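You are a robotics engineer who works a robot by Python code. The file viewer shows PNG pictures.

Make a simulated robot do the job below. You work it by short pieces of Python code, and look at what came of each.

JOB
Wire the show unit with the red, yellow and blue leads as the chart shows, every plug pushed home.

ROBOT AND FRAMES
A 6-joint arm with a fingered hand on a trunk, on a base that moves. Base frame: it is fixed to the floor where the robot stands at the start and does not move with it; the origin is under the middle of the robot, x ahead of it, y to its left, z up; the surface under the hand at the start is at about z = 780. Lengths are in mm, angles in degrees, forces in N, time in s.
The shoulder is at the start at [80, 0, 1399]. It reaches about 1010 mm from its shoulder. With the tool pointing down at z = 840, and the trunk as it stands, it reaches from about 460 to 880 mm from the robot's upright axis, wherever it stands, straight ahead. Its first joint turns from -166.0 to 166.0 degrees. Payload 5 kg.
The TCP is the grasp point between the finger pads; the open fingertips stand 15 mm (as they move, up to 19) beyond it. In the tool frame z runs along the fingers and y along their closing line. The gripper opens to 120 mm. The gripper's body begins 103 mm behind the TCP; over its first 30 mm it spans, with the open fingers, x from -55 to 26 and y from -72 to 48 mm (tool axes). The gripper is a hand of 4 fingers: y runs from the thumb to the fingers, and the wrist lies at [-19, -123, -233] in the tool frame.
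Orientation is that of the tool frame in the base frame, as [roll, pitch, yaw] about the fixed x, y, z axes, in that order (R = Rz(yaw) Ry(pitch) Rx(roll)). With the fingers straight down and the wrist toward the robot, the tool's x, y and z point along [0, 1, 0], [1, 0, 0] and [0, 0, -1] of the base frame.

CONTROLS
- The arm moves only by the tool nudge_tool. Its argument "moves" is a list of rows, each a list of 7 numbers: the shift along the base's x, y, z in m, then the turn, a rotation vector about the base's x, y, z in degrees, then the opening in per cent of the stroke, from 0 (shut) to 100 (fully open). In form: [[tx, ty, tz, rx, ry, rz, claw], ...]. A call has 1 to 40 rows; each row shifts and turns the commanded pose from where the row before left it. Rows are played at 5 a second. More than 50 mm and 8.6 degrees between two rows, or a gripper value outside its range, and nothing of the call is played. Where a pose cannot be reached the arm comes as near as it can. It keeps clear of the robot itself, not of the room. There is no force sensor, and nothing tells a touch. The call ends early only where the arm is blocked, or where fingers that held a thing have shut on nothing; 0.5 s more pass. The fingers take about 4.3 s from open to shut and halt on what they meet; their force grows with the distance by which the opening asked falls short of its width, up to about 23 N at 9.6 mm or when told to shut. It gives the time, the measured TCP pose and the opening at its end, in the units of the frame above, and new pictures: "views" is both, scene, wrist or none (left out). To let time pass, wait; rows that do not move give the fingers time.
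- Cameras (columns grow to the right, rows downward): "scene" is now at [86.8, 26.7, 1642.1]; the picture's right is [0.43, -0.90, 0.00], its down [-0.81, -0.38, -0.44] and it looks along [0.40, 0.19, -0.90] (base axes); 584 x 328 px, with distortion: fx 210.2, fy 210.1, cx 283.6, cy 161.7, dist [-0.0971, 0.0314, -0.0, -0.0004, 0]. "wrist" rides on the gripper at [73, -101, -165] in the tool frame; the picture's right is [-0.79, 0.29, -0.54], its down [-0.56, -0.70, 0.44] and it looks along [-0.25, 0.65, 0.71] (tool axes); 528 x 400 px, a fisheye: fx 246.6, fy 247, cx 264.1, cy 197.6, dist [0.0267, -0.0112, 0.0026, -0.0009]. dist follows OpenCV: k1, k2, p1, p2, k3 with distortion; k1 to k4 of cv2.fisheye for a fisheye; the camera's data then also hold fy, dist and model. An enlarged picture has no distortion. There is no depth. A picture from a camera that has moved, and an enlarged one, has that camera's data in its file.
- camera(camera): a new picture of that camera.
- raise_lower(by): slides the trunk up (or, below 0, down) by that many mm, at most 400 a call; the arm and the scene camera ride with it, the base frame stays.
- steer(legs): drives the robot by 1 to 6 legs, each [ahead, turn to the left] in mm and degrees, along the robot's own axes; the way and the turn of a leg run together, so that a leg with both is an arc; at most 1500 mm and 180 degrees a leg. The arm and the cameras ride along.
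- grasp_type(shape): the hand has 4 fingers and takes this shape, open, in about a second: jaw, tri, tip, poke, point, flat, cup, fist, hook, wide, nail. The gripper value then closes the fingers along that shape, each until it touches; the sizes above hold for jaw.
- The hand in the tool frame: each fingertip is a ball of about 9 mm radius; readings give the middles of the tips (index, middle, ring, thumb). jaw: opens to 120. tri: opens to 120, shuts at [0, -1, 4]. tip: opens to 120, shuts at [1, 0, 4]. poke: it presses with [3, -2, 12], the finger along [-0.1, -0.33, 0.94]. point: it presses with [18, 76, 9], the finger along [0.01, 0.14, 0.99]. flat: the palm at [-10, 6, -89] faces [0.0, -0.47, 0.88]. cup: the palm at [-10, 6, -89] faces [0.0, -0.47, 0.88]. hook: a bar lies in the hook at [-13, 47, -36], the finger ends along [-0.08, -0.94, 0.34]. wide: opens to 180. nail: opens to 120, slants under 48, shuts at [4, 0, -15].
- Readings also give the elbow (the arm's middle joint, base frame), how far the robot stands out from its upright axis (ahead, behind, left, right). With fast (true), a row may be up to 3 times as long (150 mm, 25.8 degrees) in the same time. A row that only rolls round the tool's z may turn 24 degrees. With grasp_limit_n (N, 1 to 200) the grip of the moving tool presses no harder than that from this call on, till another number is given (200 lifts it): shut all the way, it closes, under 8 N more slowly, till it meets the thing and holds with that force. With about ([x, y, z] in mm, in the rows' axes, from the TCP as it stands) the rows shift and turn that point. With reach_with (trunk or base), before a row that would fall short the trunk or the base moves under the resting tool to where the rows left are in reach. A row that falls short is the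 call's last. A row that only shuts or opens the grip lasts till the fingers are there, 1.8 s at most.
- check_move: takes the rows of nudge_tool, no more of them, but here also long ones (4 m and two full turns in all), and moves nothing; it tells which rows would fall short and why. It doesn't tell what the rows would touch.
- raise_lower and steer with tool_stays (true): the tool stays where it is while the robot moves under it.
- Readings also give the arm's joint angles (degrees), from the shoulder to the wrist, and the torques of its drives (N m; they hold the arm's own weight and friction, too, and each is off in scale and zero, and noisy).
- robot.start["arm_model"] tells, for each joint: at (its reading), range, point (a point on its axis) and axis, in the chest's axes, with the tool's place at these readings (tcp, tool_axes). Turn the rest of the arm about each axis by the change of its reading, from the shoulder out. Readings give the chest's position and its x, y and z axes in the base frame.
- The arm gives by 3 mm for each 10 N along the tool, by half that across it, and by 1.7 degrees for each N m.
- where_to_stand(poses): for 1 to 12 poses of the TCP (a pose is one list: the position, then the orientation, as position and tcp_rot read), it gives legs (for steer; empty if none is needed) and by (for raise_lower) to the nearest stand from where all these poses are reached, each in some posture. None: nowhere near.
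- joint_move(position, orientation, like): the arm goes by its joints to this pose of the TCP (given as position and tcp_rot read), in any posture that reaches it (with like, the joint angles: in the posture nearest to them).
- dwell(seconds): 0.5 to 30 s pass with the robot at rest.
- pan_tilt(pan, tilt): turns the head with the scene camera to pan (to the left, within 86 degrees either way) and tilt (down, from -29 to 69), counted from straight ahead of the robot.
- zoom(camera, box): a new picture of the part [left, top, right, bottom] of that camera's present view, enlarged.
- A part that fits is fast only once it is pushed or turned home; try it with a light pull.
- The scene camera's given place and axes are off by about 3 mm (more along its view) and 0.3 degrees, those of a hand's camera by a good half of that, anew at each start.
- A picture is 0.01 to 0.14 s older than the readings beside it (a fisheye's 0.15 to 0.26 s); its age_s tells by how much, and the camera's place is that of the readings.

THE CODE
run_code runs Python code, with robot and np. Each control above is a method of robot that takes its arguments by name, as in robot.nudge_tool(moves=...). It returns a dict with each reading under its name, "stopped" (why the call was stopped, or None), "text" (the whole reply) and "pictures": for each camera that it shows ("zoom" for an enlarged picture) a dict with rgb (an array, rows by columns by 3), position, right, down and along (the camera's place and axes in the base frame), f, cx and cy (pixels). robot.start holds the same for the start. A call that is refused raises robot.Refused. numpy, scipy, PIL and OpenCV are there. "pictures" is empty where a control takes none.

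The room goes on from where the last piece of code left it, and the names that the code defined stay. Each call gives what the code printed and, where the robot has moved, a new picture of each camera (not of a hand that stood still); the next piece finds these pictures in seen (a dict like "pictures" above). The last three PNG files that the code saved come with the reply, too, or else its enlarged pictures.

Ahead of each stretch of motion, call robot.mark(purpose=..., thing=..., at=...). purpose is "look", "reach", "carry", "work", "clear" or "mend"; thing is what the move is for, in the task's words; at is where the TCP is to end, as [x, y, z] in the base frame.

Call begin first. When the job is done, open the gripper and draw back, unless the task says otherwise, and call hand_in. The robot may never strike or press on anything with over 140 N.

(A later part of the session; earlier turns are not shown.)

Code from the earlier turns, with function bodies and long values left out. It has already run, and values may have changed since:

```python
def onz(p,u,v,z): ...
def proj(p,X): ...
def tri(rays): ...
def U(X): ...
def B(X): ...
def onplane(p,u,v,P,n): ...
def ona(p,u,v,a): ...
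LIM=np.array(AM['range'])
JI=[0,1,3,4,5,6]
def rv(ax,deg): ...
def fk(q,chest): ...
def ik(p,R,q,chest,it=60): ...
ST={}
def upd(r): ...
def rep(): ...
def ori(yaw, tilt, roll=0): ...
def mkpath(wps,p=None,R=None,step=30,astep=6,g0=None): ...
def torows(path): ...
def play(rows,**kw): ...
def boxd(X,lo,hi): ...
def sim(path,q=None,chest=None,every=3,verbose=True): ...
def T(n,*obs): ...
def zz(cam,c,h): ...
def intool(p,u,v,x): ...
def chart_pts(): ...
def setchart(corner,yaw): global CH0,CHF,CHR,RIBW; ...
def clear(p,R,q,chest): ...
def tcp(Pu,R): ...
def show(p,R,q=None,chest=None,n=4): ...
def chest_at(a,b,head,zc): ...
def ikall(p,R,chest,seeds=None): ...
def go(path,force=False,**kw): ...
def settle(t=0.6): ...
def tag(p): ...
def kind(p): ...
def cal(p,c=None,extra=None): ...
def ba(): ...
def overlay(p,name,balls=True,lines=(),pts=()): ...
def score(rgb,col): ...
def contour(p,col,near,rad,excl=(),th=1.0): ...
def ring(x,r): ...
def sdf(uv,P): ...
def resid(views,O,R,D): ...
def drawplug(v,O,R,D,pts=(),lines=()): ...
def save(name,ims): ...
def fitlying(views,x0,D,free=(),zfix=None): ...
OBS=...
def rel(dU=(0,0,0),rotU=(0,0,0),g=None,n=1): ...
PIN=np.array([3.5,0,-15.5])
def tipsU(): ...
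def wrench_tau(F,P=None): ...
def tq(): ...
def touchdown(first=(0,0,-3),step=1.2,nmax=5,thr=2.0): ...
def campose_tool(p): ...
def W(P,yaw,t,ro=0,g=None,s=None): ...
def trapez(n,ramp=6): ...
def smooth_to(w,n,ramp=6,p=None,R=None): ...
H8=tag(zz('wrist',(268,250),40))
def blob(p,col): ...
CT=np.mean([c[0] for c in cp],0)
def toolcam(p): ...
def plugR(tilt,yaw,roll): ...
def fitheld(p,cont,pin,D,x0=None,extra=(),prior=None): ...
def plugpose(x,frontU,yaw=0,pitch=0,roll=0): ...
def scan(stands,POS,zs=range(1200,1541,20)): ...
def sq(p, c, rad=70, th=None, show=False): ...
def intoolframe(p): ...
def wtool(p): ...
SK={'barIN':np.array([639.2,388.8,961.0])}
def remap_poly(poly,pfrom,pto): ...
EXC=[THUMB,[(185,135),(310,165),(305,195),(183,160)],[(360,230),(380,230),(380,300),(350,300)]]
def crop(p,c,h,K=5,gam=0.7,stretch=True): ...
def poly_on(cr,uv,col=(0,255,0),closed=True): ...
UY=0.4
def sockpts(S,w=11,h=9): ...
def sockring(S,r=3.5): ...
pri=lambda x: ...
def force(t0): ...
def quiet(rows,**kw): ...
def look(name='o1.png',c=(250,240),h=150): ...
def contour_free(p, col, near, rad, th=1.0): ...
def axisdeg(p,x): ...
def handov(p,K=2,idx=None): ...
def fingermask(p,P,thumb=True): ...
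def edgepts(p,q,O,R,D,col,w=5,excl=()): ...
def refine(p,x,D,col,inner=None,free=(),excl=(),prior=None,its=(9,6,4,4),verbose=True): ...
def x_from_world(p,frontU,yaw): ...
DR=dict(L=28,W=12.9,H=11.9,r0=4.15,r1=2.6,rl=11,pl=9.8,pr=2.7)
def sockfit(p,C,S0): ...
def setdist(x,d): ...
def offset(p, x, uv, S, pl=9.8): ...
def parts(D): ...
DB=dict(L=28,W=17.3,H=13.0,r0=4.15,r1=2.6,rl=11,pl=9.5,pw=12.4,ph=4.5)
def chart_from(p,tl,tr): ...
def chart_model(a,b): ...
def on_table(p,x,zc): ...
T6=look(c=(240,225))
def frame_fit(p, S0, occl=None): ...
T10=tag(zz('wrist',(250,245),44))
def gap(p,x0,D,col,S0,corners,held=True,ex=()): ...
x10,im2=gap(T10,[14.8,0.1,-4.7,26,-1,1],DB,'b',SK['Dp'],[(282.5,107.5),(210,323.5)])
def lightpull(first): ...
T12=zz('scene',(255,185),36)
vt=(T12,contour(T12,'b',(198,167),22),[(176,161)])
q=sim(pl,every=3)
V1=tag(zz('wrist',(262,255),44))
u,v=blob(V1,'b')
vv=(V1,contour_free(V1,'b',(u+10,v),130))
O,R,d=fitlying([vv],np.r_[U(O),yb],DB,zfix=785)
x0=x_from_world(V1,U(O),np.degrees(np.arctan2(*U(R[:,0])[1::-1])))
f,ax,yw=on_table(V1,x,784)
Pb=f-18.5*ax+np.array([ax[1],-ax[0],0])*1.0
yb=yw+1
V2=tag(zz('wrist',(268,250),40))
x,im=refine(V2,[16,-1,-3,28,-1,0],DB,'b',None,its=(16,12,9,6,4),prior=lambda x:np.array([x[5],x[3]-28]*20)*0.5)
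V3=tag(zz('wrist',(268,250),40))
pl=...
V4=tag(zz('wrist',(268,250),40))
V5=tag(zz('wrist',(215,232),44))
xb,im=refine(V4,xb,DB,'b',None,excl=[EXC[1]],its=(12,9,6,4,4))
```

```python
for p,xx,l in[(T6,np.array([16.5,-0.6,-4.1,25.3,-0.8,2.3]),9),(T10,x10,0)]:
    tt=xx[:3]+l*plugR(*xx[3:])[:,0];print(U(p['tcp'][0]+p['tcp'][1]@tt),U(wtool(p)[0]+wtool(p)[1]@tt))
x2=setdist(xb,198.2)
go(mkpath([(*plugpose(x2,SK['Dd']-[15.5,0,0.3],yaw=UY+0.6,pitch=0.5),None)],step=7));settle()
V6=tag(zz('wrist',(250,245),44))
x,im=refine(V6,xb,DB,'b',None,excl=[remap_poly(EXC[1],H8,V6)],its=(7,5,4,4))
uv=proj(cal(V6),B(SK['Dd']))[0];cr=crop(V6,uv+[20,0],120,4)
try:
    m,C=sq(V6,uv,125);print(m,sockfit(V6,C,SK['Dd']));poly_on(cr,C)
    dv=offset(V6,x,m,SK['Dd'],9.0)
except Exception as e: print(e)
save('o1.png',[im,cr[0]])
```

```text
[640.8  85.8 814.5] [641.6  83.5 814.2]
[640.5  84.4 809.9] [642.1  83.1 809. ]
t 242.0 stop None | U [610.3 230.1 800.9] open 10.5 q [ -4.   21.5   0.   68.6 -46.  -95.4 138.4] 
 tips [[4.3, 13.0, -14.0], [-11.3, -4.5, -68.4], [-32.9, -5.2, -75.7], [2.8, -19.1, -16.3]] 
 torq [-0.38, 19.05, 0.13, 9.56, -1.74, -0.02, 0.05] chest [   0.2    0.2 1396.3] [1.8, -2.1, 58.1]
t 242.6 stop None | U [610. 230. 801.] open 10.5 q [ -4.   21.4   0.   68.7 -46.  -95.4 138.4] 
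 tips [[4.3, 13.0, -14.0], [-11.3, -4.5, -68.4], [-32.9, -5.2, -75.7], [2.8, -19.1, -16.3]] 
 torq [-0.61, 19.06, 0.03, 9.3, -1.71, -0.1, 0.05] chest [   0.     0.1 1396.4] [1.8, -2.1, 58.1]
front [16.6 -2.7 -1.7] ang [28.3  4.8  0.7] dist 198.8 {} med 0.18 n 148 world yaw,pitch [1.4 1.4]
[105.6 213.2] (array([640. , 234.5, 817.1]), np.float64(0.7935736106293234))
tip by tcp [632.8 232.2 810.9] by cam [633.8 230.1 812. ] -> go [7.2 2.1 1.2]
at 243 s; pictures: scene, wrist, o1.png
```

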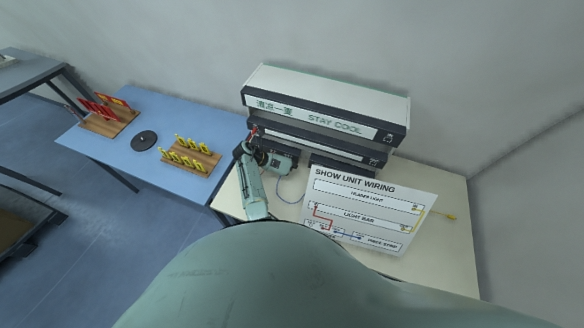

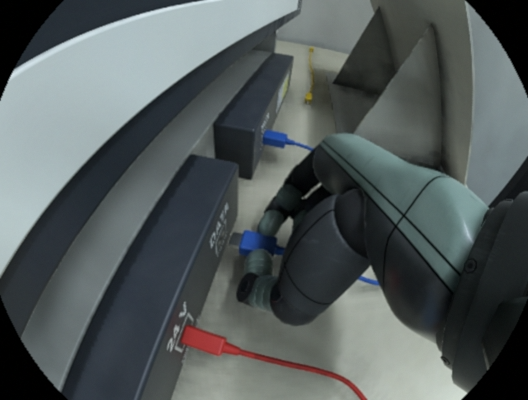

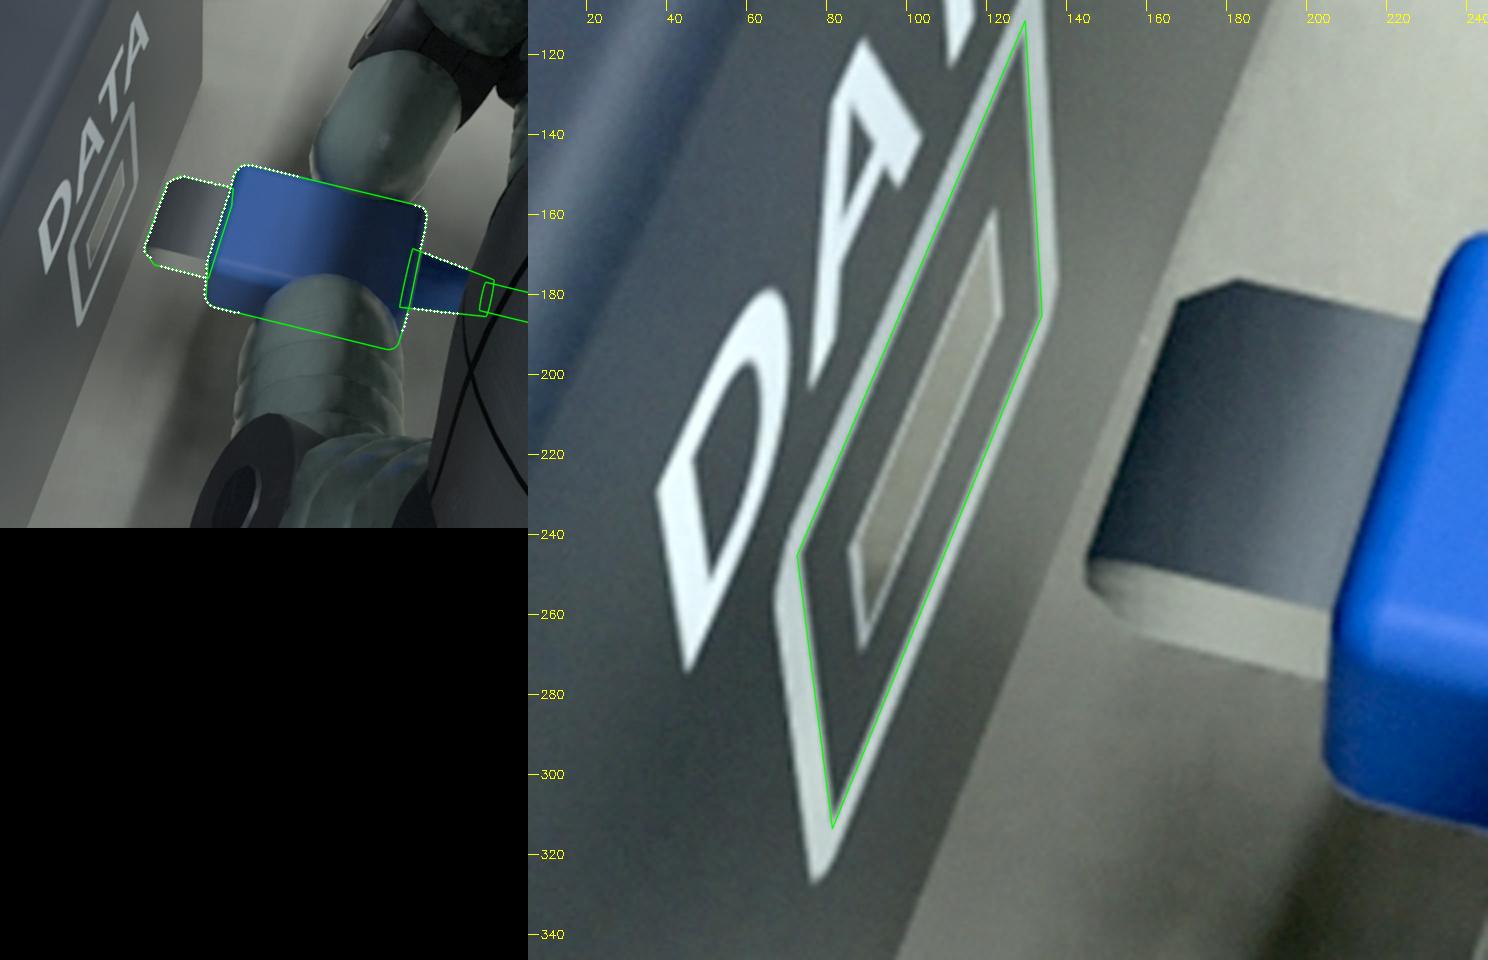

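```python
robot.mark(purpose='work',thing='blue lead',at=list(plugpose(x2,SK['Dd'],yaw=UY)[0]))
def enter(dv,depth=2.6):
    ST['t0']=tq();p0=U(ST['p']);dv=np.array(dv,float)
    quiet(rel(dv-[2.5,0,0],n=2)+rel())
    e=p0+dv-U(ST['p']);print('rest',e)
    quiet(rel((e[0]+depth,0.7*e[1],0.7*e[2]),n=3)+rel())
enter((7.2,2.0,1.0))
V7=look(c=(235,235))
```

```text
t 243.3 U [615.4 232.2 800.8] open 10.5 F on hand [0.  0.2 0.3] tips [[4.3, 13.0, -14.0], [2.8, -19.1, -16.3]]
rest [ 1.8 -0.1  1.2]
t 244.6 U [617.3 231.5 804.4] open 11.0 F on hand [-2.9  0.2  0.3] tips [[4.3, 13.0, -14.0], [2.9, -19.1, -16.5]]
at 245 s; pictures: scene, wrist, o1.png
```

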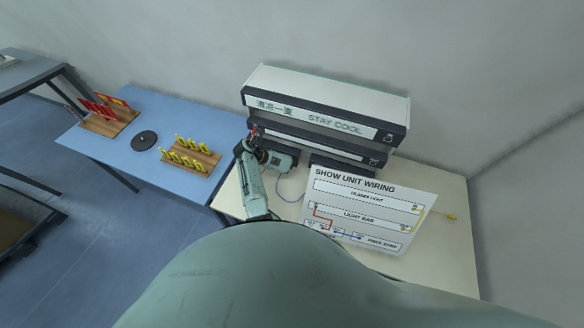

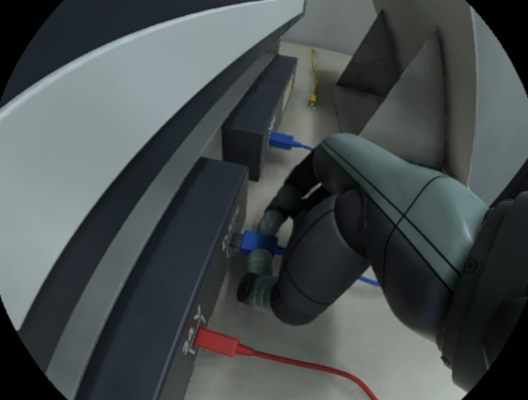

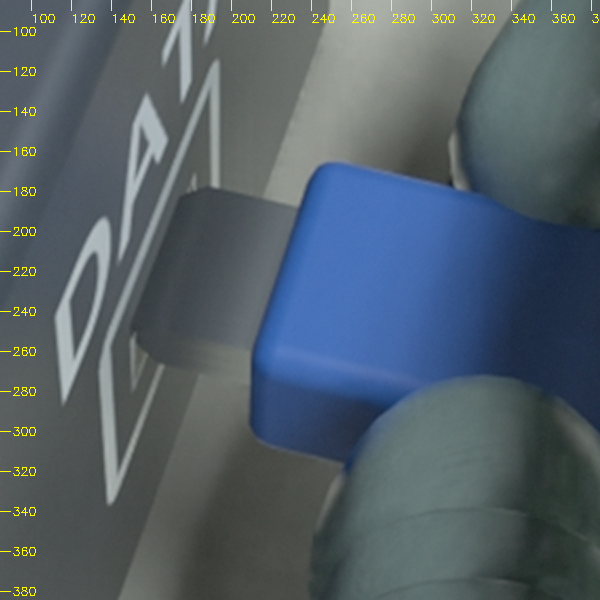

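```python
robot.mark(purpose='mend',thing='blue lead',at=list(plugpose(x2,SK['Dd'],yaw=UY)[0]))
quiet(rel((-3.2,0,-0.5))+rel((0,0,-2.2))+rel((3.8,0,0),n=3)+rel())
V8=look(c=(235,235))
```

```text
t 246.3 U [617.1 232.8 800. ] open 10.9 F on hand [-2.8 -0.6  0.1] tips [[5.3, 14.5, -14.5], [2.8, -18.5, -15.9]]
at 246 s; pictures: scene, wrist, o1.png
```

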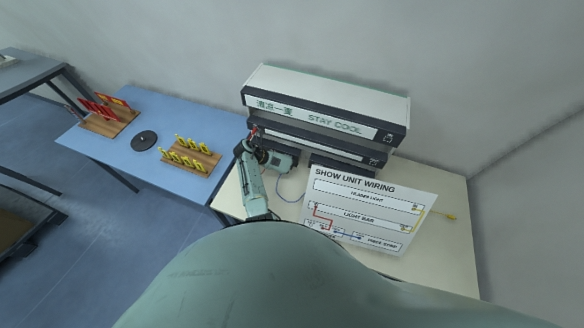

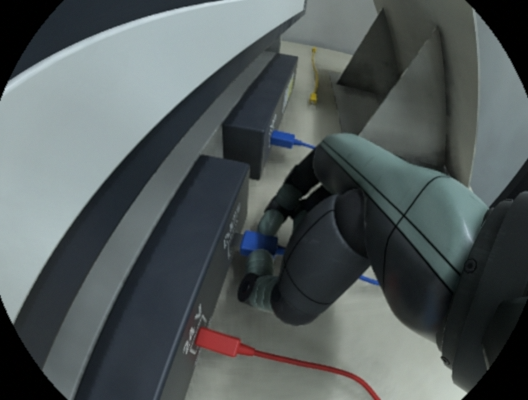

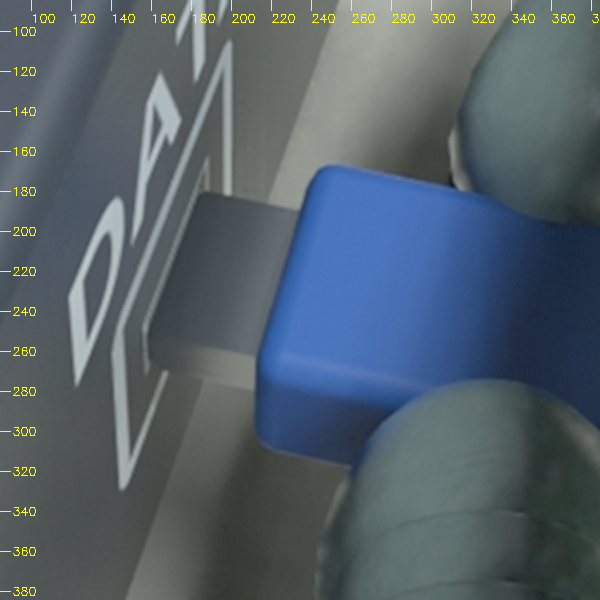

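```python
robot.mark(purpose='work',thing='blue lead',at=list(plugpose(x2,SK['Dd'],yaw=UY)[0]))
quiet(rel((5.5,0,0.7),n=4)+rel(),grasp_limit_n=15)
V9=look(c=(255,240))
```

```text
t 247.5 U [621.9 231.2 801.5] open 9.9 F on hand [-6.7 -2.8 -0.6] tips [[6.6, 14.6, -13.8], [2.0, -17.2, -17.8]]
at 248 s; pictures: scene, wrist, o1.png
```

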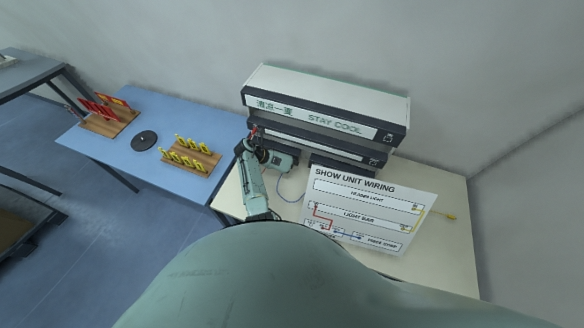

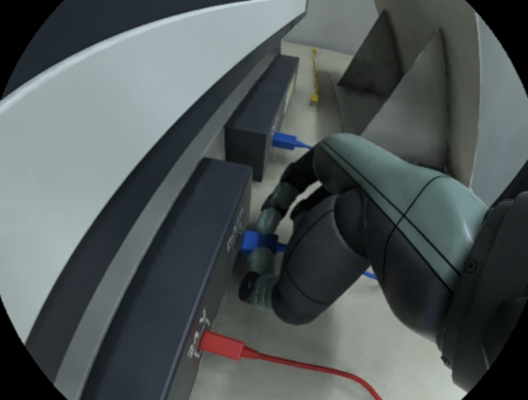

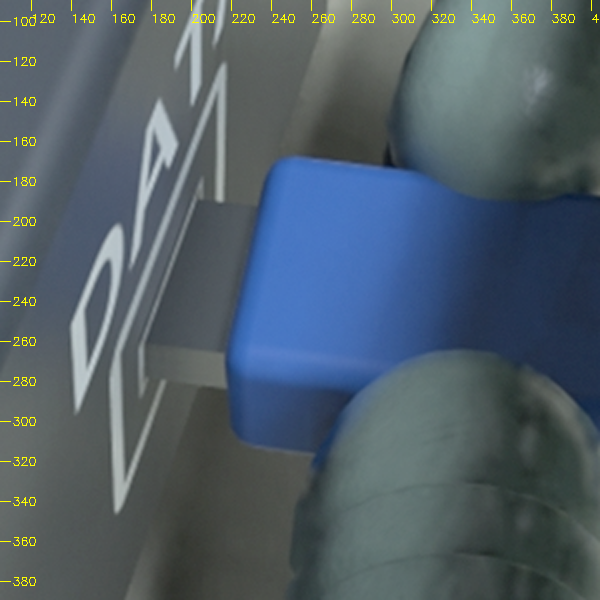

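```python
def nopin(D): return dict(D,pl=0.1,pw=2.1,ph=2.1) if 'pw' in D else dict(D,pl=0.2,pr=0.1)
def track(p,x0,D,col):
    d0=np.linalg.norm(np.array(x0[:3])-14*plugR(*x0[3:])[:,0]-CT)
    pri=lambda x:np.array([(np.linalg.norm(x[:3]-14*plugR(*x[3:6])[:,0]-CT)-d0)*.3,(x[5]-x0[5])*.1]*15)
    return refine(p,x0,nopin(D),col,None,excl=[remap_poly(EXC[1],H8,p)],its=(12,9,7,5,4,3),prior=pri)
x,im=track(V9,[14.8,-2.5,-2.8,28.5,12,0],DB,'b')
yw,pt=axisdeg(V9,x)
db=float(np.clip(np.radians(yw-UY)*23,-1,4.5));dz=float(np.clip(np.radians(pt)*15,-1.5,1.5));print(db,dz)
quiet(rel((-0.5,db,dz),n=2)+rel())
V10=tag(zz('wrist',(250,245),44));x2_,im2=track(V10,[15,-1.2,-2.8,28.5,6,0],DB,'b');save('o1.png',[im,im2])
```

```text
front [14.9 -2.5 -1.4] ang [32.2  9.4  2.3] dist 199.5 {} med 0.20 n 132 world yaw,pitch [ 5.9 -2.5]
2.198445534108876 -0.6415521653949124
t 248.5 U [622.  233.7 802.5] open 9.9 F on hand [-5.  -3.1  0.1] tips [[5.9, 14.2, -13.6], [2.8, -18.0, -15.2]]
front [15.1 -1.5 -1.5] ang [31.6  5.9  2. ] dist 199.6 {} med 0.20 n 134 world yaw,pitch [ 2.3 -1.7]
at 248 s; pictures: scene, wrist, o1.png
```

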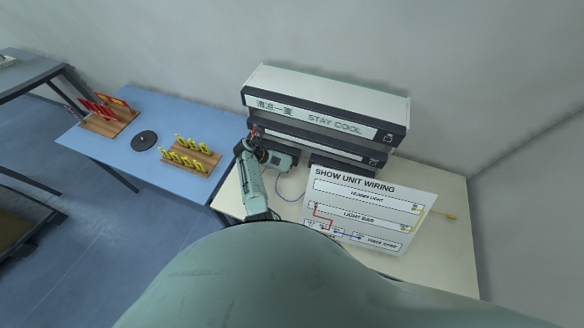

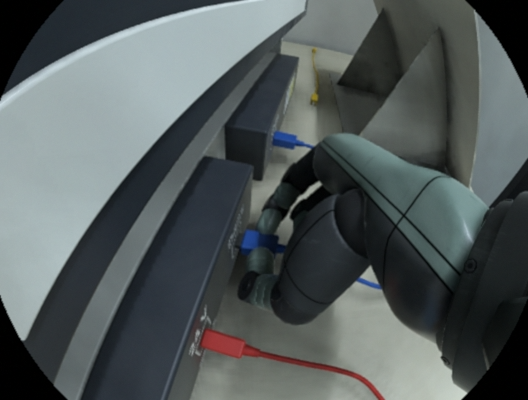

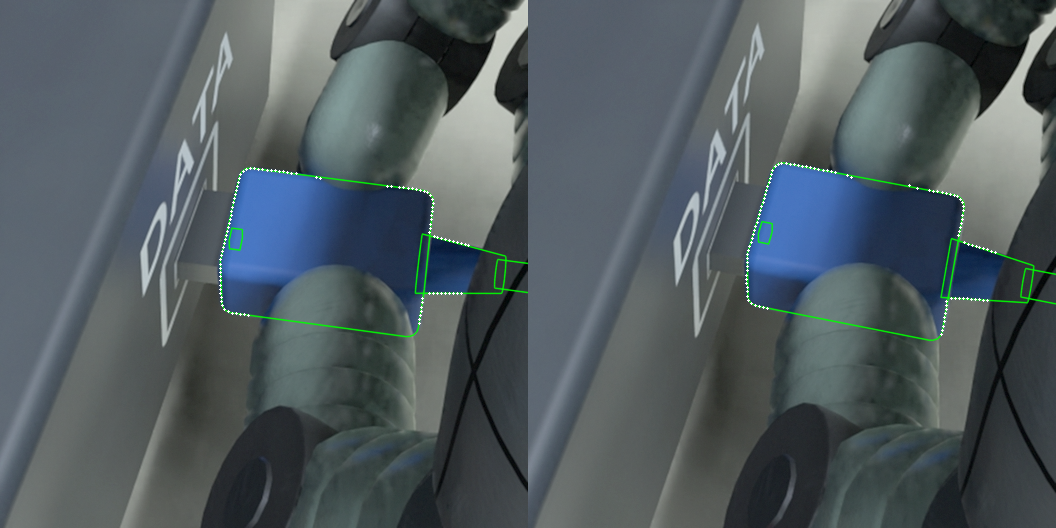

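```python
quiet(rel((2,1.2,-0.5))+rel((4,0.3,0),n=3)+rel())
V11=tag(zz('wrist',(250,245),44));x,im2=track(V11,x2_,DB,'b');save('o1.png',[im2,V11['rgb']])
```

```text
t 249.5 U [623.5 234.7 800.8] open 10.4 F on hand [-13.3  -3.7   0.7] tips [[5.9, 14.2, -13.6], [3.1, -17.7, -16.7]]
front [14.7  0.  -2.3] ang [28.7  0.3  3.2] dist 199.8 {} med 0.12 n 134 world yaw,pitch [-3.5  0.8]
at 250 s; pictures: scene, wrist, o1.png
```

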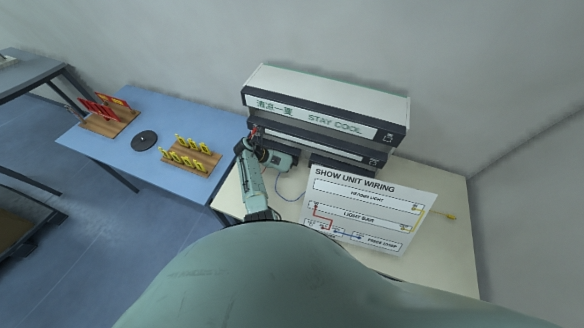

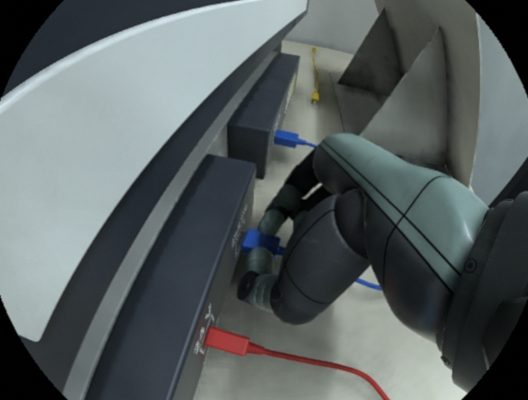

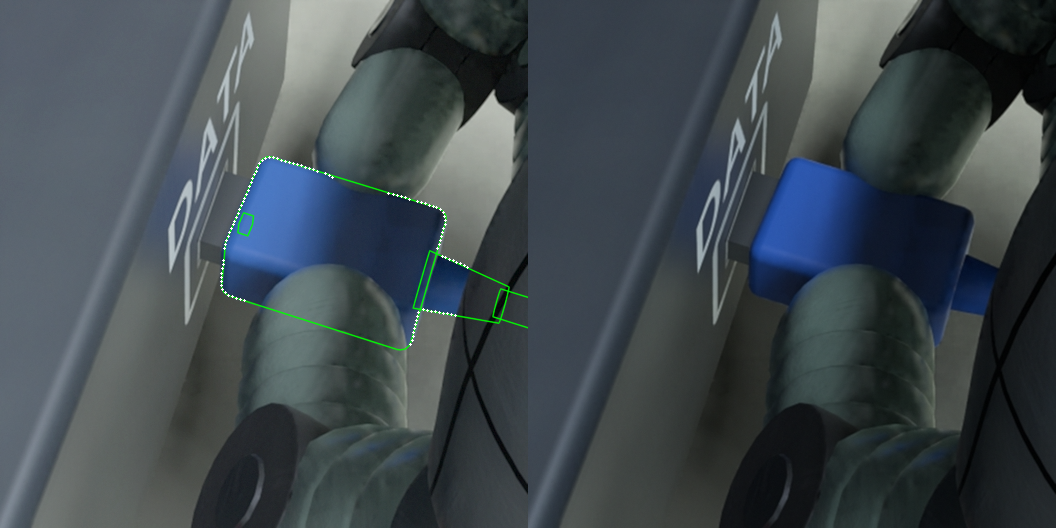

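```python
quiet(rel((0.8,-1.3,0))+rel((4,0,0),n=3)+rel())
V12=tag(zz('wrist',(250,245),44));x,im2=track(V12,x,DB,'b');save('o1.png',[im2,crop(V12,(255,230),130,3,stretch=False)[0]])
```

```text
t 250.6 U [628.7 233.2 801.4] open 10.6 F on hand [-14.   -3.    0.3] tips [[3.9, 14.0, -14.1], [1.5, -16.6, -17.0]]
front [15.6 -2.7 -5.2] ang [28.8  3.4 -5.3] dist 196.1 {} med 0.37 n 128 world yaw,pitch [-0.3  0.8]
at 251 s; pictures: scene, wrist, o1.png
```

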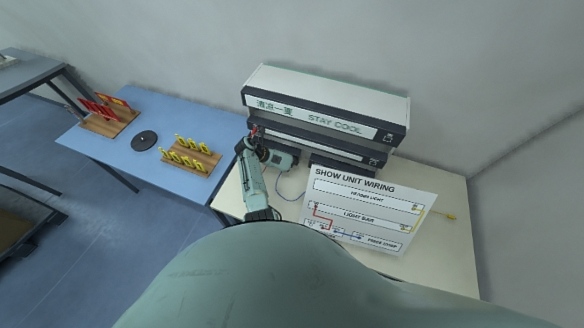

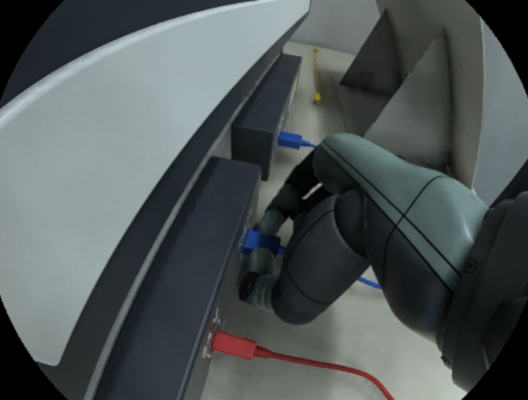

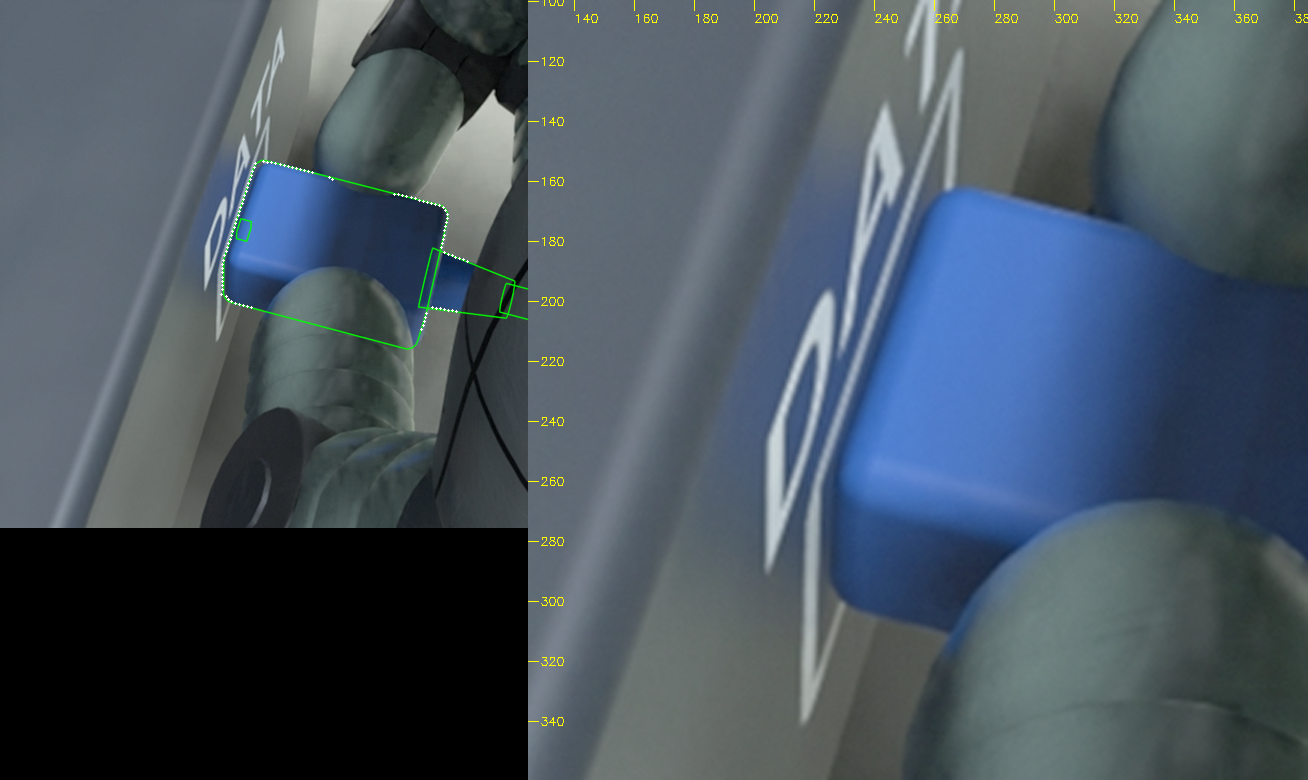

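```python
quiet(rel((1.6,0,0))+rel())
lightpull(8.5)
V13=tag(zz('wrist',(250,245),44))
robot.mark(purpose='clear',thing='blue lead',at=list(W([560,225,900],10,30)[0]))
quiet(rel(g=25))
go(mkpath([(ST['p']+B([-10,0,9]),None,25),(ST['p']+B([-28,0,32]),None,25),W([550,222,905],12,30,g=24)],step=18))
V14=tag(zz('wrist',(215,230),80));V15=zz('scene',(285,175),45);save('o1.png',[crop(V13,(255,230),130,3,stretch=False)[0]]);save('o2.png',[V14['rgb'],V15['rgb']])
```

```text
t 251.1 U [629.  233.5 800.7] open 10.7 F on hand [-16.7  -2.8   1.4] tips [[3.9, 14.0, -14.1], [1.5, -16.6, -17.0]]
t 252.0 U [628.6 233.4 800.5] open 10.0 F on hand [ 0.8 -3.8 -0.2] tips [[3.9, 14.0, -14.1], [3.1, -17.9, -16.4]]
t 252.3 U [628.3 233.5 800.5] open 9.9 F on hand [-0.3 -2.1  1.4] tips [[3.9, 14.0, -14.1], [3.1, -17.9, -16.4]]
t 253.8 U [627.7 235.9 800.3] open 31.8 F on hand [-0.1  0.2  0.1] tips [[3.5, 25.3, -14.9], [2.6, -26.0, -16.4]]
t 256.0 stop None | U [552.9 220.6 889.6] open 30.6 q [ -5.8   8.    0.  102.6 -46.5 -99.6 114.3] 
 tips [[3.5, 25.3, -14.9], [-10.5, -4.5, -56.4], [-33.2, -7.4, -65.2], [3.2, -25.7, -15.4]] 
 torq [-0.65, 14.74, -0.22, 9.39, -1.66, 0.54, 0.09] chest [   0.    -0.2 1397.5] [1.8, -2.0, 58.1]
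at 256 s; pictures: scene, wrist, o1.png, o2.png
```

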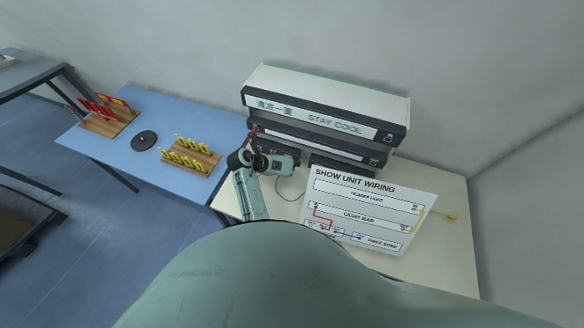

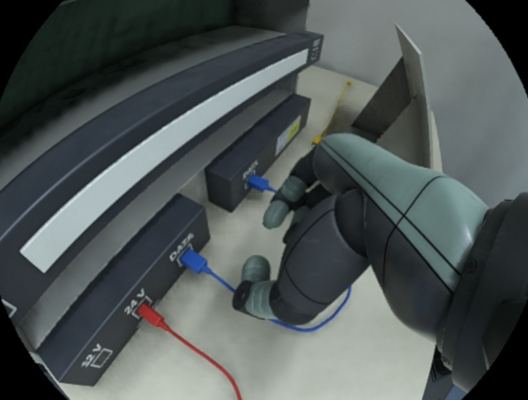

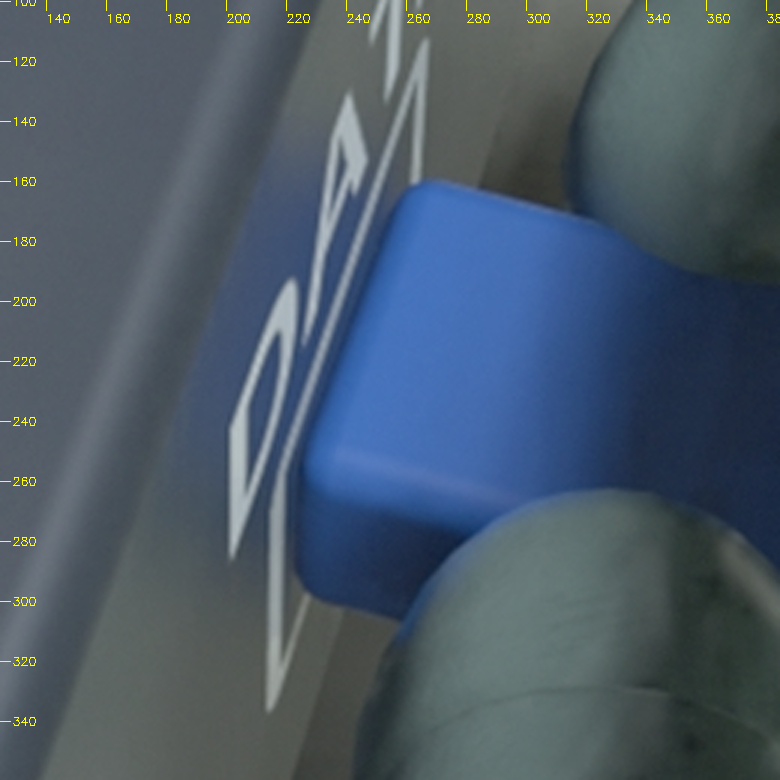

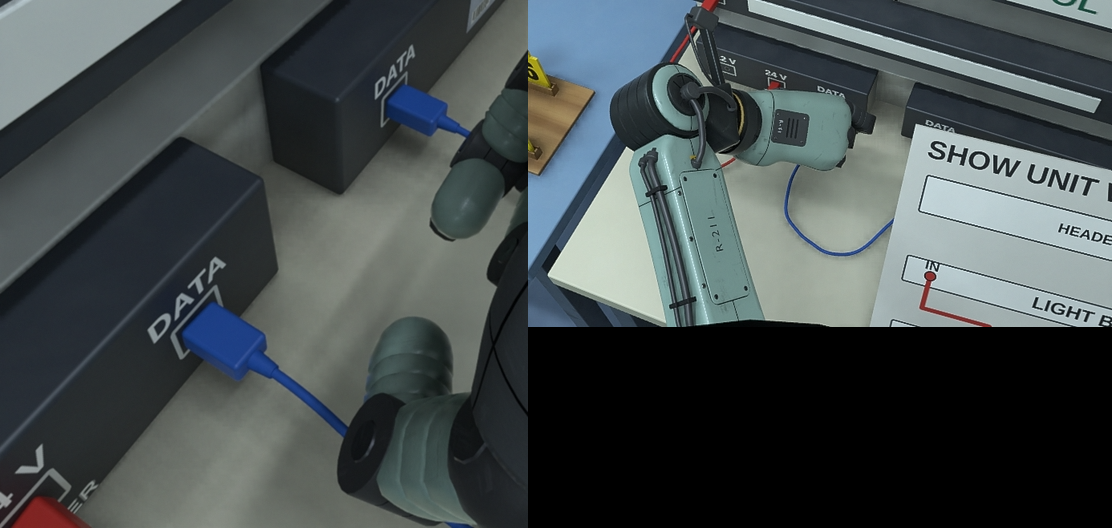

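```python
r=robot.camera(camera='scene'); ps=r['pictures']['scene']
r2=robot.camera(camera='wrist'); pw=r2['pictures']['wrist']
from PIL import Image
Image.fromarray(ps['rgb']).resize((1168,656),Image.LANCZOS).save('s.png')
Image.fromarray(pw['rgb']).resize((1056,800),Image.LANCZOS).save('w.png')
print(r['text'][:1500])
```

```text
taken
at 256 s; pictures: s.png, w.png
```

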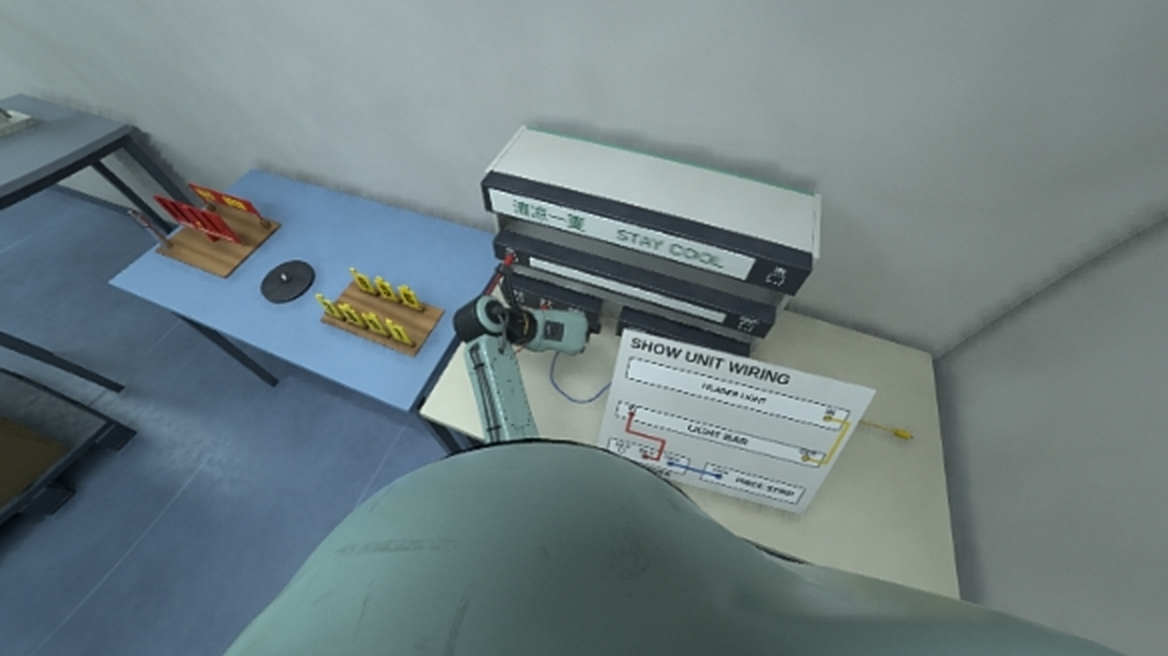

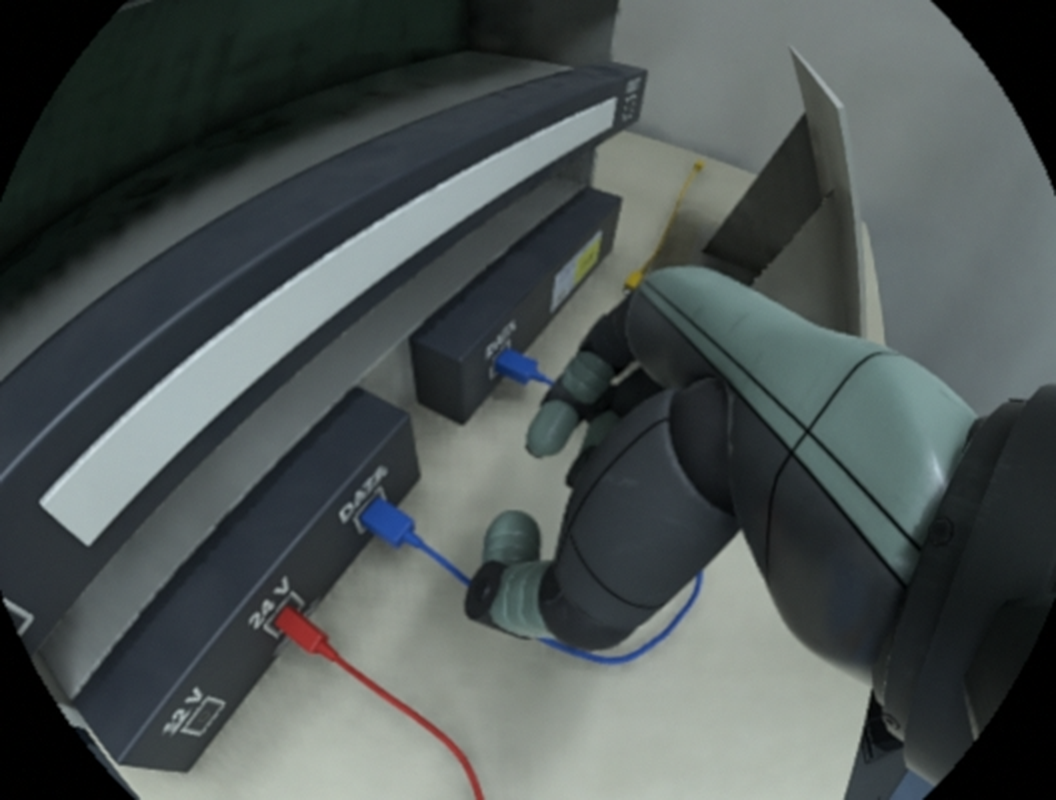

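```python
print(PIN,JI,DR,DB)
print({k:(v if np.size(v)<20 else np.shape(v)) for k,v in OBS.items()} if isinstance(OBS,dict) else OBS)
```

```text
[  3.5   0.  -15.5] [0, 1, 3, 4, 5, 6] {'L': 28, 'W': 12.9, 'H': 11.9, 'r0': 4.15, 'r1': 2.6, 'rl': 11, 'pl': 9.8, 'pr': 2.7} {'L': 28, 'W': 17.3, 'H': 13.0, 'r0': 4.15, 'r1': 2.6, 'rl': 11, 'pl': 9.5, 'pw': 12.4, 'ph': 4.5}
{'table': ((297, -631, 740), (882, 470, 777.0)), 'hdr': ((640, -166, 1076), (850, 434, 1150)), 'bar': ((640, -166, 930), (850, 434, 990)), 'low': ((640, -166, 777.0), (850, 434, 848)), 'sideR': ((683, -175, 777.0), (860, -160, 1160)), 'sideL': ((683, 432, 777.0), (860, 446, 1160)), 'plugIN': ((598, 381, 953), (640, 396, 968)), 'plug24': ((590, 307, 805), (640, 321, 819))}
at 256 s; pictures: none, as the robot has not moved
```

```python
xT=np.array([16.5,-3.5,-6,25,5,2.])
SO=np.array([643.5,-120.7,959.5]);SH=np.array([642.7,-120.2,1108.2])
POS={'over':[W([520,215,1108],55,45)[:2]],
'push':[W([473,-365,950],90,40)[:2],W([468,-160,950],90,40)[:2]],
'rplug0':[W([628,-522,789],92,0)[:2]],'rplug-20':[W([628,-522,789],92,-20)[:2]],
'rdrag':[W([440,-585,795],75,-20)[:2]],
'lplug':[W([560,-215,789],75,28)[:2]],
'barOUT70':[plugpose(xT,SO-[30,0,0],0,0,70),plugpose(xT,SO+[8,0,0],0,0,70)],
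'barOUT85':[plugpose(xT,SO-[30,0,0],0,0,85),plugpose(xT,SO+[8,0,0],0,0,85)],
'2nd a':[W([490,-450,789],-100,28)[:2]],'2nd b':[W([450,-420,789],-120,28)[:2]],'2nd c':[W([560,-440,789],-80,28)[:2]],'2nd d':[W([615,-450,789],-85,28)[:2]],'inplace':[W([628,-520,789],-88,28)[:2]],
'hdr0':[plugpose(xT,SH-[30,0,0],0,0,0),plugpose(xT,SH+[8,0,0],0,0,0)],
'hdr-20':[plugpose(xT,SH-[30,0,0],0,0,-20),plugpose(xT,SH+[8,0,0],0,0,-20)],
'hdr70':[plugpose(xT,SH-[30,0,0],0,0,70),plugpose(xT,SH+[8,0,0],0,0,70)]}
def scan2(stands,POS,zs=range(1160,1561,20)):
  for (a,b,h) in stands:
    print((a,b,h))
    for n,ps in POS.items():
        ok=[]
        for zc in zs:
            ss=[[s for s in ikall(p,R,chest_at(a,b,h,zc),[(-40,-80,130),(0,-60,0),(40,-80,-130),(-30,-90,170)]) if s[3]>24 and s[5]>-113 and abs(s[6])<170] for p,R in ps]
            if all(ss): ok.append((zc,ss[0][0][JI]))
        print('  ',n,(ok[0][0],ok[-1][0],np.round(ok[len(ok)//2][1])) if ok else None)
print(LIM)
scan2([(0,0,-24.8)],POS)
print(robot.start['text'][:1800])
```

```text
[[-164.  164.]
 [ -66.  124.]
 [   0.    0.]
 [   2.  147.]
 [-164.  164.]
 [-115.  115.]
 [-172.  172.]]
(0, 0, -24.8)
   over (1300, 1560, array([-61.,   0., 135., -23., -83.,  78.]))
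   push (1340, 1560, array([  36.,   27.,   67.,   52., -101.,  -39.]))
   rplug0 (1160, 1320, array([ 25.,  49.,  49.,  29., -75., -54.]))
   rplug-20 (1160, 1420, array([ 21.,  37.,  61.,  18., -60., -58.]))
   rdrag (1160, 1520, array([ 36.,  23.,  78.,  16., -62., -55.]))
   lplug (1160, 1560, array([ 14.,   7.,  91.,  38., -73., -17.]))
   barOUT70 (1400, 1560, array([   3.,   15.,   91.,   34., -101.,   94.]))
   barOUT85 (1380, 1560, array([   7.,   17.,   80.,   47., -101.,   92.]))
   2nd a (1320, 1340, array([   5.,   47.,   29.,  -35., -105.,  170.]))
   2nd b None
   2nd c (1240, 1340, array([  -1.,   43.,   43.,  -42., -104.,  151.]))
   2nd d (1160, 1180, array([  -1.,   61.,   28.,  -41., -110.,  154.]))
   inplace None
   hdr0 (1460, 1560, array([ -31.,   13.,  113.,  -42., -104.,   90.]))
   hdr-20 (1280, 1560, array([ -38.,   17.,  115.,  -66., -105.,   78.]))
   hdr70 (1540, 1560, array([   3.,   17.,   99.,   35., -110.,  100.]))
clock: 0.0
position: [503.6, 113.0, 1002.0]
tcp_rot: [179.9, 0.1, 89.9]
opening: 119.5
shape: jaw
fingertips: [[8.0, 67.1, 3.8], [-13.9, 68.9, 5.3], [-35.8, 69.6, 0.4], [-0.9, -69.4, 1.6]]
joint angles: [-17.2, 4.5, 0.0, 136.5, -10.6, -105.0, 11.1]
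joint torques: [-0.39, 11.79, -0.09, 8.45, -0.19, 1.36, 0.08]
elbow: [144.9, 22.4, 995.1]
trunk travel left (down, up): [-678.0, 162.0]
robot x, y, heading: [-1.2, -2.4, 0.2]
stands out: [596.0, 296.0, 338.0, 338.0]
chest position: [0.9, -0.5, 1398.9]
chest axes: [[1.0, 0.0, -0.0002], [0.0, 1.0, 0.0], [0.0002, 0.0, 1.0]]
head pan, tilt: [25.3, 63.6]
at 256 s; pictures: none, as the robot has not moved
```

```python
def best(ps,st=(0,0,-24.8),zs=range(1100,1561,20),seeds=[(-40,-100,150),(20,-60,-50)]):
    out=[]
    for zc in zs:
        ss=[[s for s in ikall(p,R,chest_at(*st,zc),seeds) if s[3]>24 and s[5]>-114 and abs(s[6])<170] for p,R in ps]
        if all(ss): out.append((zc,ss[-1][0][JI]))
    return (out[0][0],out[-1][0],np.round(out[len(out)//2][1]).tolist()) if out else None
for t in (0,-15,-28):
    print('pull',t,best([W([628,-522,789],92,t)[:2],W([628,-597,795],92,t)[:2]]))
for P in ([570,-420],[570,-465],[615,-420],[615,-460]):
    for yw in (-55,-70,-85):
        print(P,yw,[best([W([*P,789],yw,t)[:2],W([*P,830],yw,t)[:2]]) for t in (22,30,38)])
```

```text
pull 0 (1100, 1140, [29.0, 67.0, 31.0, 31.0, -78.0, -57.0])
pull -15 (1100, 1300, [26.0, 52.0, 49.0, 22.0, -69.0, -60.0])
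pull -28 (1100, 1360, [24.0, 43.0, 58.0, 15.0, -58.0, -63.0])
[570, -420] -55 [(1220, 1440, [-2.0, 31.0, 67.0, -43.0, -100.0, 122.0]), (1160, 1440, [-3.0, 28.0, 76.0, -47.0, -100.0, 123.0]), (1100, 1440, [-4.0, 25.0, 81.0, -51.0, -97.0, 127.0])]
[570, -420] -70 [(1280, 1380, [-2.0, 39.0, 53.0, -41.0, -105.0, 138.0]), (1240, 1380, [-3.0, 36.0, 60.0, -46.0, -105.0, 140.0]), (1180, 1380, [-5.0, 33.0, 68.0, -52.0, -105.0, 141.0])]
[570, -420] -85 [(1300, 1300, [-1.0, 48.0, 43.0, -37.0, -113.0, 150.0]), (1280, 1320, [-3.0, 45.0, 45.0, -42.0, -111.0, 155.0]), (1260, 1300, [-5.0, 43.0, 50.0, -49.0, -111.0, 157.0])]
[570, -465] -55 [(1160, 1400, [2.0, 36.0, 70.0, -43.0, -102.0, 115.0]), (1100, 1420, [1.0, 32.0, 76.0, -47.0, -100.0, 117.0]), (1100, 1420, [0.0, 28.0, 79.0, -50.0, -94.0, 123.0])]
[570, -465] -70 [(1240, 1340, [2.0, 43.0, 53.0, -42.0, -105.0, 133.0]), (1200, 1360, [0.0, 39.0, 60.0, -47.0, -105.0, 135.0]), (1140, 1360, [-1.0, 36.0, 66.0, -52.0, -103.0, 137.0])]
[570, -465] -85 [(1260, 1260, [3.0, 53.0, 40.0, -39.0, -112.0, 146.0]), (1240, 1280, [1.0, 49.0, 44.0, -44.0, -111.0, 150.0]), (1220, 1280, [-1.0, 47.0, 46.0, -50.0, -109.0, 154.0])]
[615, -420] -55 [(1180, 1380, [-3.0, 39.0, 63.0, -43.0, -104.0, 121.0]), (1120, 1400, [-5.0, 36.0, 70.0, -47.0, -102.0, 123.0]), (1100, 1400, [-6.0, 32.0, 73.0, -51.0, -97.0, 129.0])]
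[615, -420] -70 [(1240, 1300, [-3.0, 48.0, 46.0, -41.0, -108.0, 138.0]), (1200, 1320, [-5.0, 44.0, 54.0, -47.0, -108.0, 139.0]), (1160, 1320, [-6.0, 41.0, 60.0, -52.0, -107.0, 141.0])]
[615, -420] -85 [None, None, (1220, 1220, [-6.0, 53.0, 41.0, -49.0, -113.0, 157.0])]
[615, -460] -55 [(1140, 1340, [0.0, 43.0, 62.0, -44.0, -104.0, 116.0]), (1100, 1360, [-1.0, 39.0, 68.0, -47.0, -100.0, 120.0]), (1100, 1380, [-2.0, 35.0, 71.0, -51.0, -95.0, 125.0])]
[615, -460] -70 [(1200, 1260, [-0.0, 52.0, 45.0, -42.0, -108.0, 133.0]), (1160, 1280, [-2.0, 48.0, 54.0, -48.0, -108.0, 134.0]), (1100, 1300, [-3.0, 45.0, 60.0, -53.0, -106.0, 136.0])]
[615, -460] -85 [None, (1180, 1180, [-1.0, 60.0, 36.0, -44.0, -114.0, 149.0]), (1180, 1180, [-3.0, 57.0, 40.0, -50.0, -112.0, 153.0])]
at 256 s; pictures: none, as the robot has not moved
```

```python
OBS['plugDd']=((598,224,804),(640,244,820));OBS['plugDp']=((598,74,804),(640,94,820));OBS['wall']=((-500,-800,0),(1200,-660,2500))
w1=W([490,255,1110],60,40,g=0)
path=mkpath([W([520,240,1000],30,36,g=12),w1],step=32,astep=7)
q1=sim(path,every=2)
for d in range(0,-61,-10):
    Rz=rv([0,0,1],d);ch=(Rz@ST['chest'][0],Rz@ST['chest'][1]);c=clear(Rz@w1[0],Rz@w1[1],q1,ch);k=sorted(c,key=lambda a:c[a][0])[:3]
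    print(d,U(Rz@w1[0]),[(a,c[a]) for a in k])
Rz=rv([0,0,1],-58);ch=(Rz@ST['chest'][0],Rz@ST['chest'][1])
path2=mkpath([W([480,-375,1085],70,36),W([473,-375,1000],90,34),W([473,-365,950],90,34)],p=Rz@w1[0],R=Rz@w1[1],step=32,astep=8)
q2=sim(path2,q=q1,chest=ch,every=2)
```

```text
0 [546.1 226.2 913.6] [ -6.5   6.  108.6 -46.2 -98.7 110. ] err 0.0 dq 6 [('chart', (68, 'h12')), ('bar', (82, 'h20'))]
2 [532.3 237.5 961.5] [ -7.5   3.2 119.3 -44.6 -96.8 101. ] err 0.0 dq 5 [('chart', (65, 'h12')), ('bar', (91, 'h19'))]
4 [ 519.1  246.8 1007.5] [ -6.4   1.2 129.3 -39.2 -94.8  90. ] err 0.0 dq 7 [('chart', (67, 'h12')), ('hdr', (101, 'h18'))]
6 [ 506.4  254.  1051.7] [ -2.4   1.  138.1 -28.7 -94.2  76.9] err 0.0 dq 7 [('chart', (79, 'h12')), ('hdr', (101, 'h18'))]
8 [ 493.6  261.3 1095.9] [  3.4   3.4 144.8 -15.4 -97.3  64.5] err 0.0 dq 7 [('hdr', (105, 'h18')), ('chart', (107, 'h12'))]
0 [ 493.6  261.3 1095.9] [('hdr', (105, 'h18')), ('chart', (107, 'h12')), ('bar', (166, 'h19'))]
-10 [ 531.5  171.6 1095.9] [('chart', (56, 'h22')), ('hdr', (75, 'h18')), ('bar', (143, 'h20'))]
-20 [ 553.2   76.7 1095.9] [('chart', (53, 'h24')), ('hdr', (62, 'h18')), ('rib', (115, 'h24'))]
-30 [ 558.2  -20.5 1095.9] [('chart', (52, 'h24')), ('hdr', (65, 'h19')), ('rib', (120, 'h15'))]
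-40 [ 546.1 -117.1 1095.9] [('chart', (51, 'h22')), ('hdr', (83, 'h20')), ('sideR', (126, 'h19'))]
-50 [ 517.5 -210.2 1095.9] [('chart', (53, 'h20')), ('rib', (106, 'h22')), ('hdr', (126, 'h16'))]
-60 [ 473.1 -296.9 1095.9] [('chart', (76, 'h16')), ('rib', (114, 'h16')), ('hdr', (185, 'h15'))]
0 [ 483.1 -290.  1093. ] [ 10.5   3.7 143.8  -4.1 -95.4  56.5] err 0.0 dq 11 [('chart', (66, 'h20')), ('rib', (108, 'h16'))]
2 [ 482.8 -309.8 1087.4] [ 22.5   7.  138.3  16.7 -95.3  40.7] err 0.0 dq 10 [('chart', (60, 'h20')), ('rib', (112, 'h15'))]
4 [ 482.6 -329.6 1081.7] [ 30.5  12.6 129.4  33.1 -98.4  26.2] err 0.0 dq 8 [('chart', (57, 'h20')), ('rib', (121, 'h15'))]
6 [ 482.4 -349.3 1076.1] [  34.7   19.5  117.8   44.8 -103.    12.7] err 0.0 dq 7 [('chart', (59, 'h20')), ('rib', (134, 'h16'))]
8 [ 482.1 -369.1 1070.4] [  36.3   26.9  104.4   52.2 -108.5   -0.6] err 0.0 dq 7 [('chart', (65, 'h20')), ('wall', (135, 'h2'))]
10 [ 476.  -369.2 1013.6] [  35.9   28.    92.3   53.4 -110.   -17.8] err 0.0 dq 9 [('chart', (45, 'h20')), ('wall', (103, 'h2'))]
12 [ 473.  -364.2  960.2] [  35.    27.4   84.1   51.8 -108.7  -29.1] err 0.0 dq 3 [('chart', (33, 'h20')), ('wall', (95, 'h2'))]
13 [ 473.  -359.2  935.2] [  34.8   25.9   82.3   51.  -106.4  -31.7] err 0.0 dq 3 [('chart', (30, 'h20')), ('wall', (100, 'h2'))]
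at 256 s; pictures: none, as the robot has not moved
```

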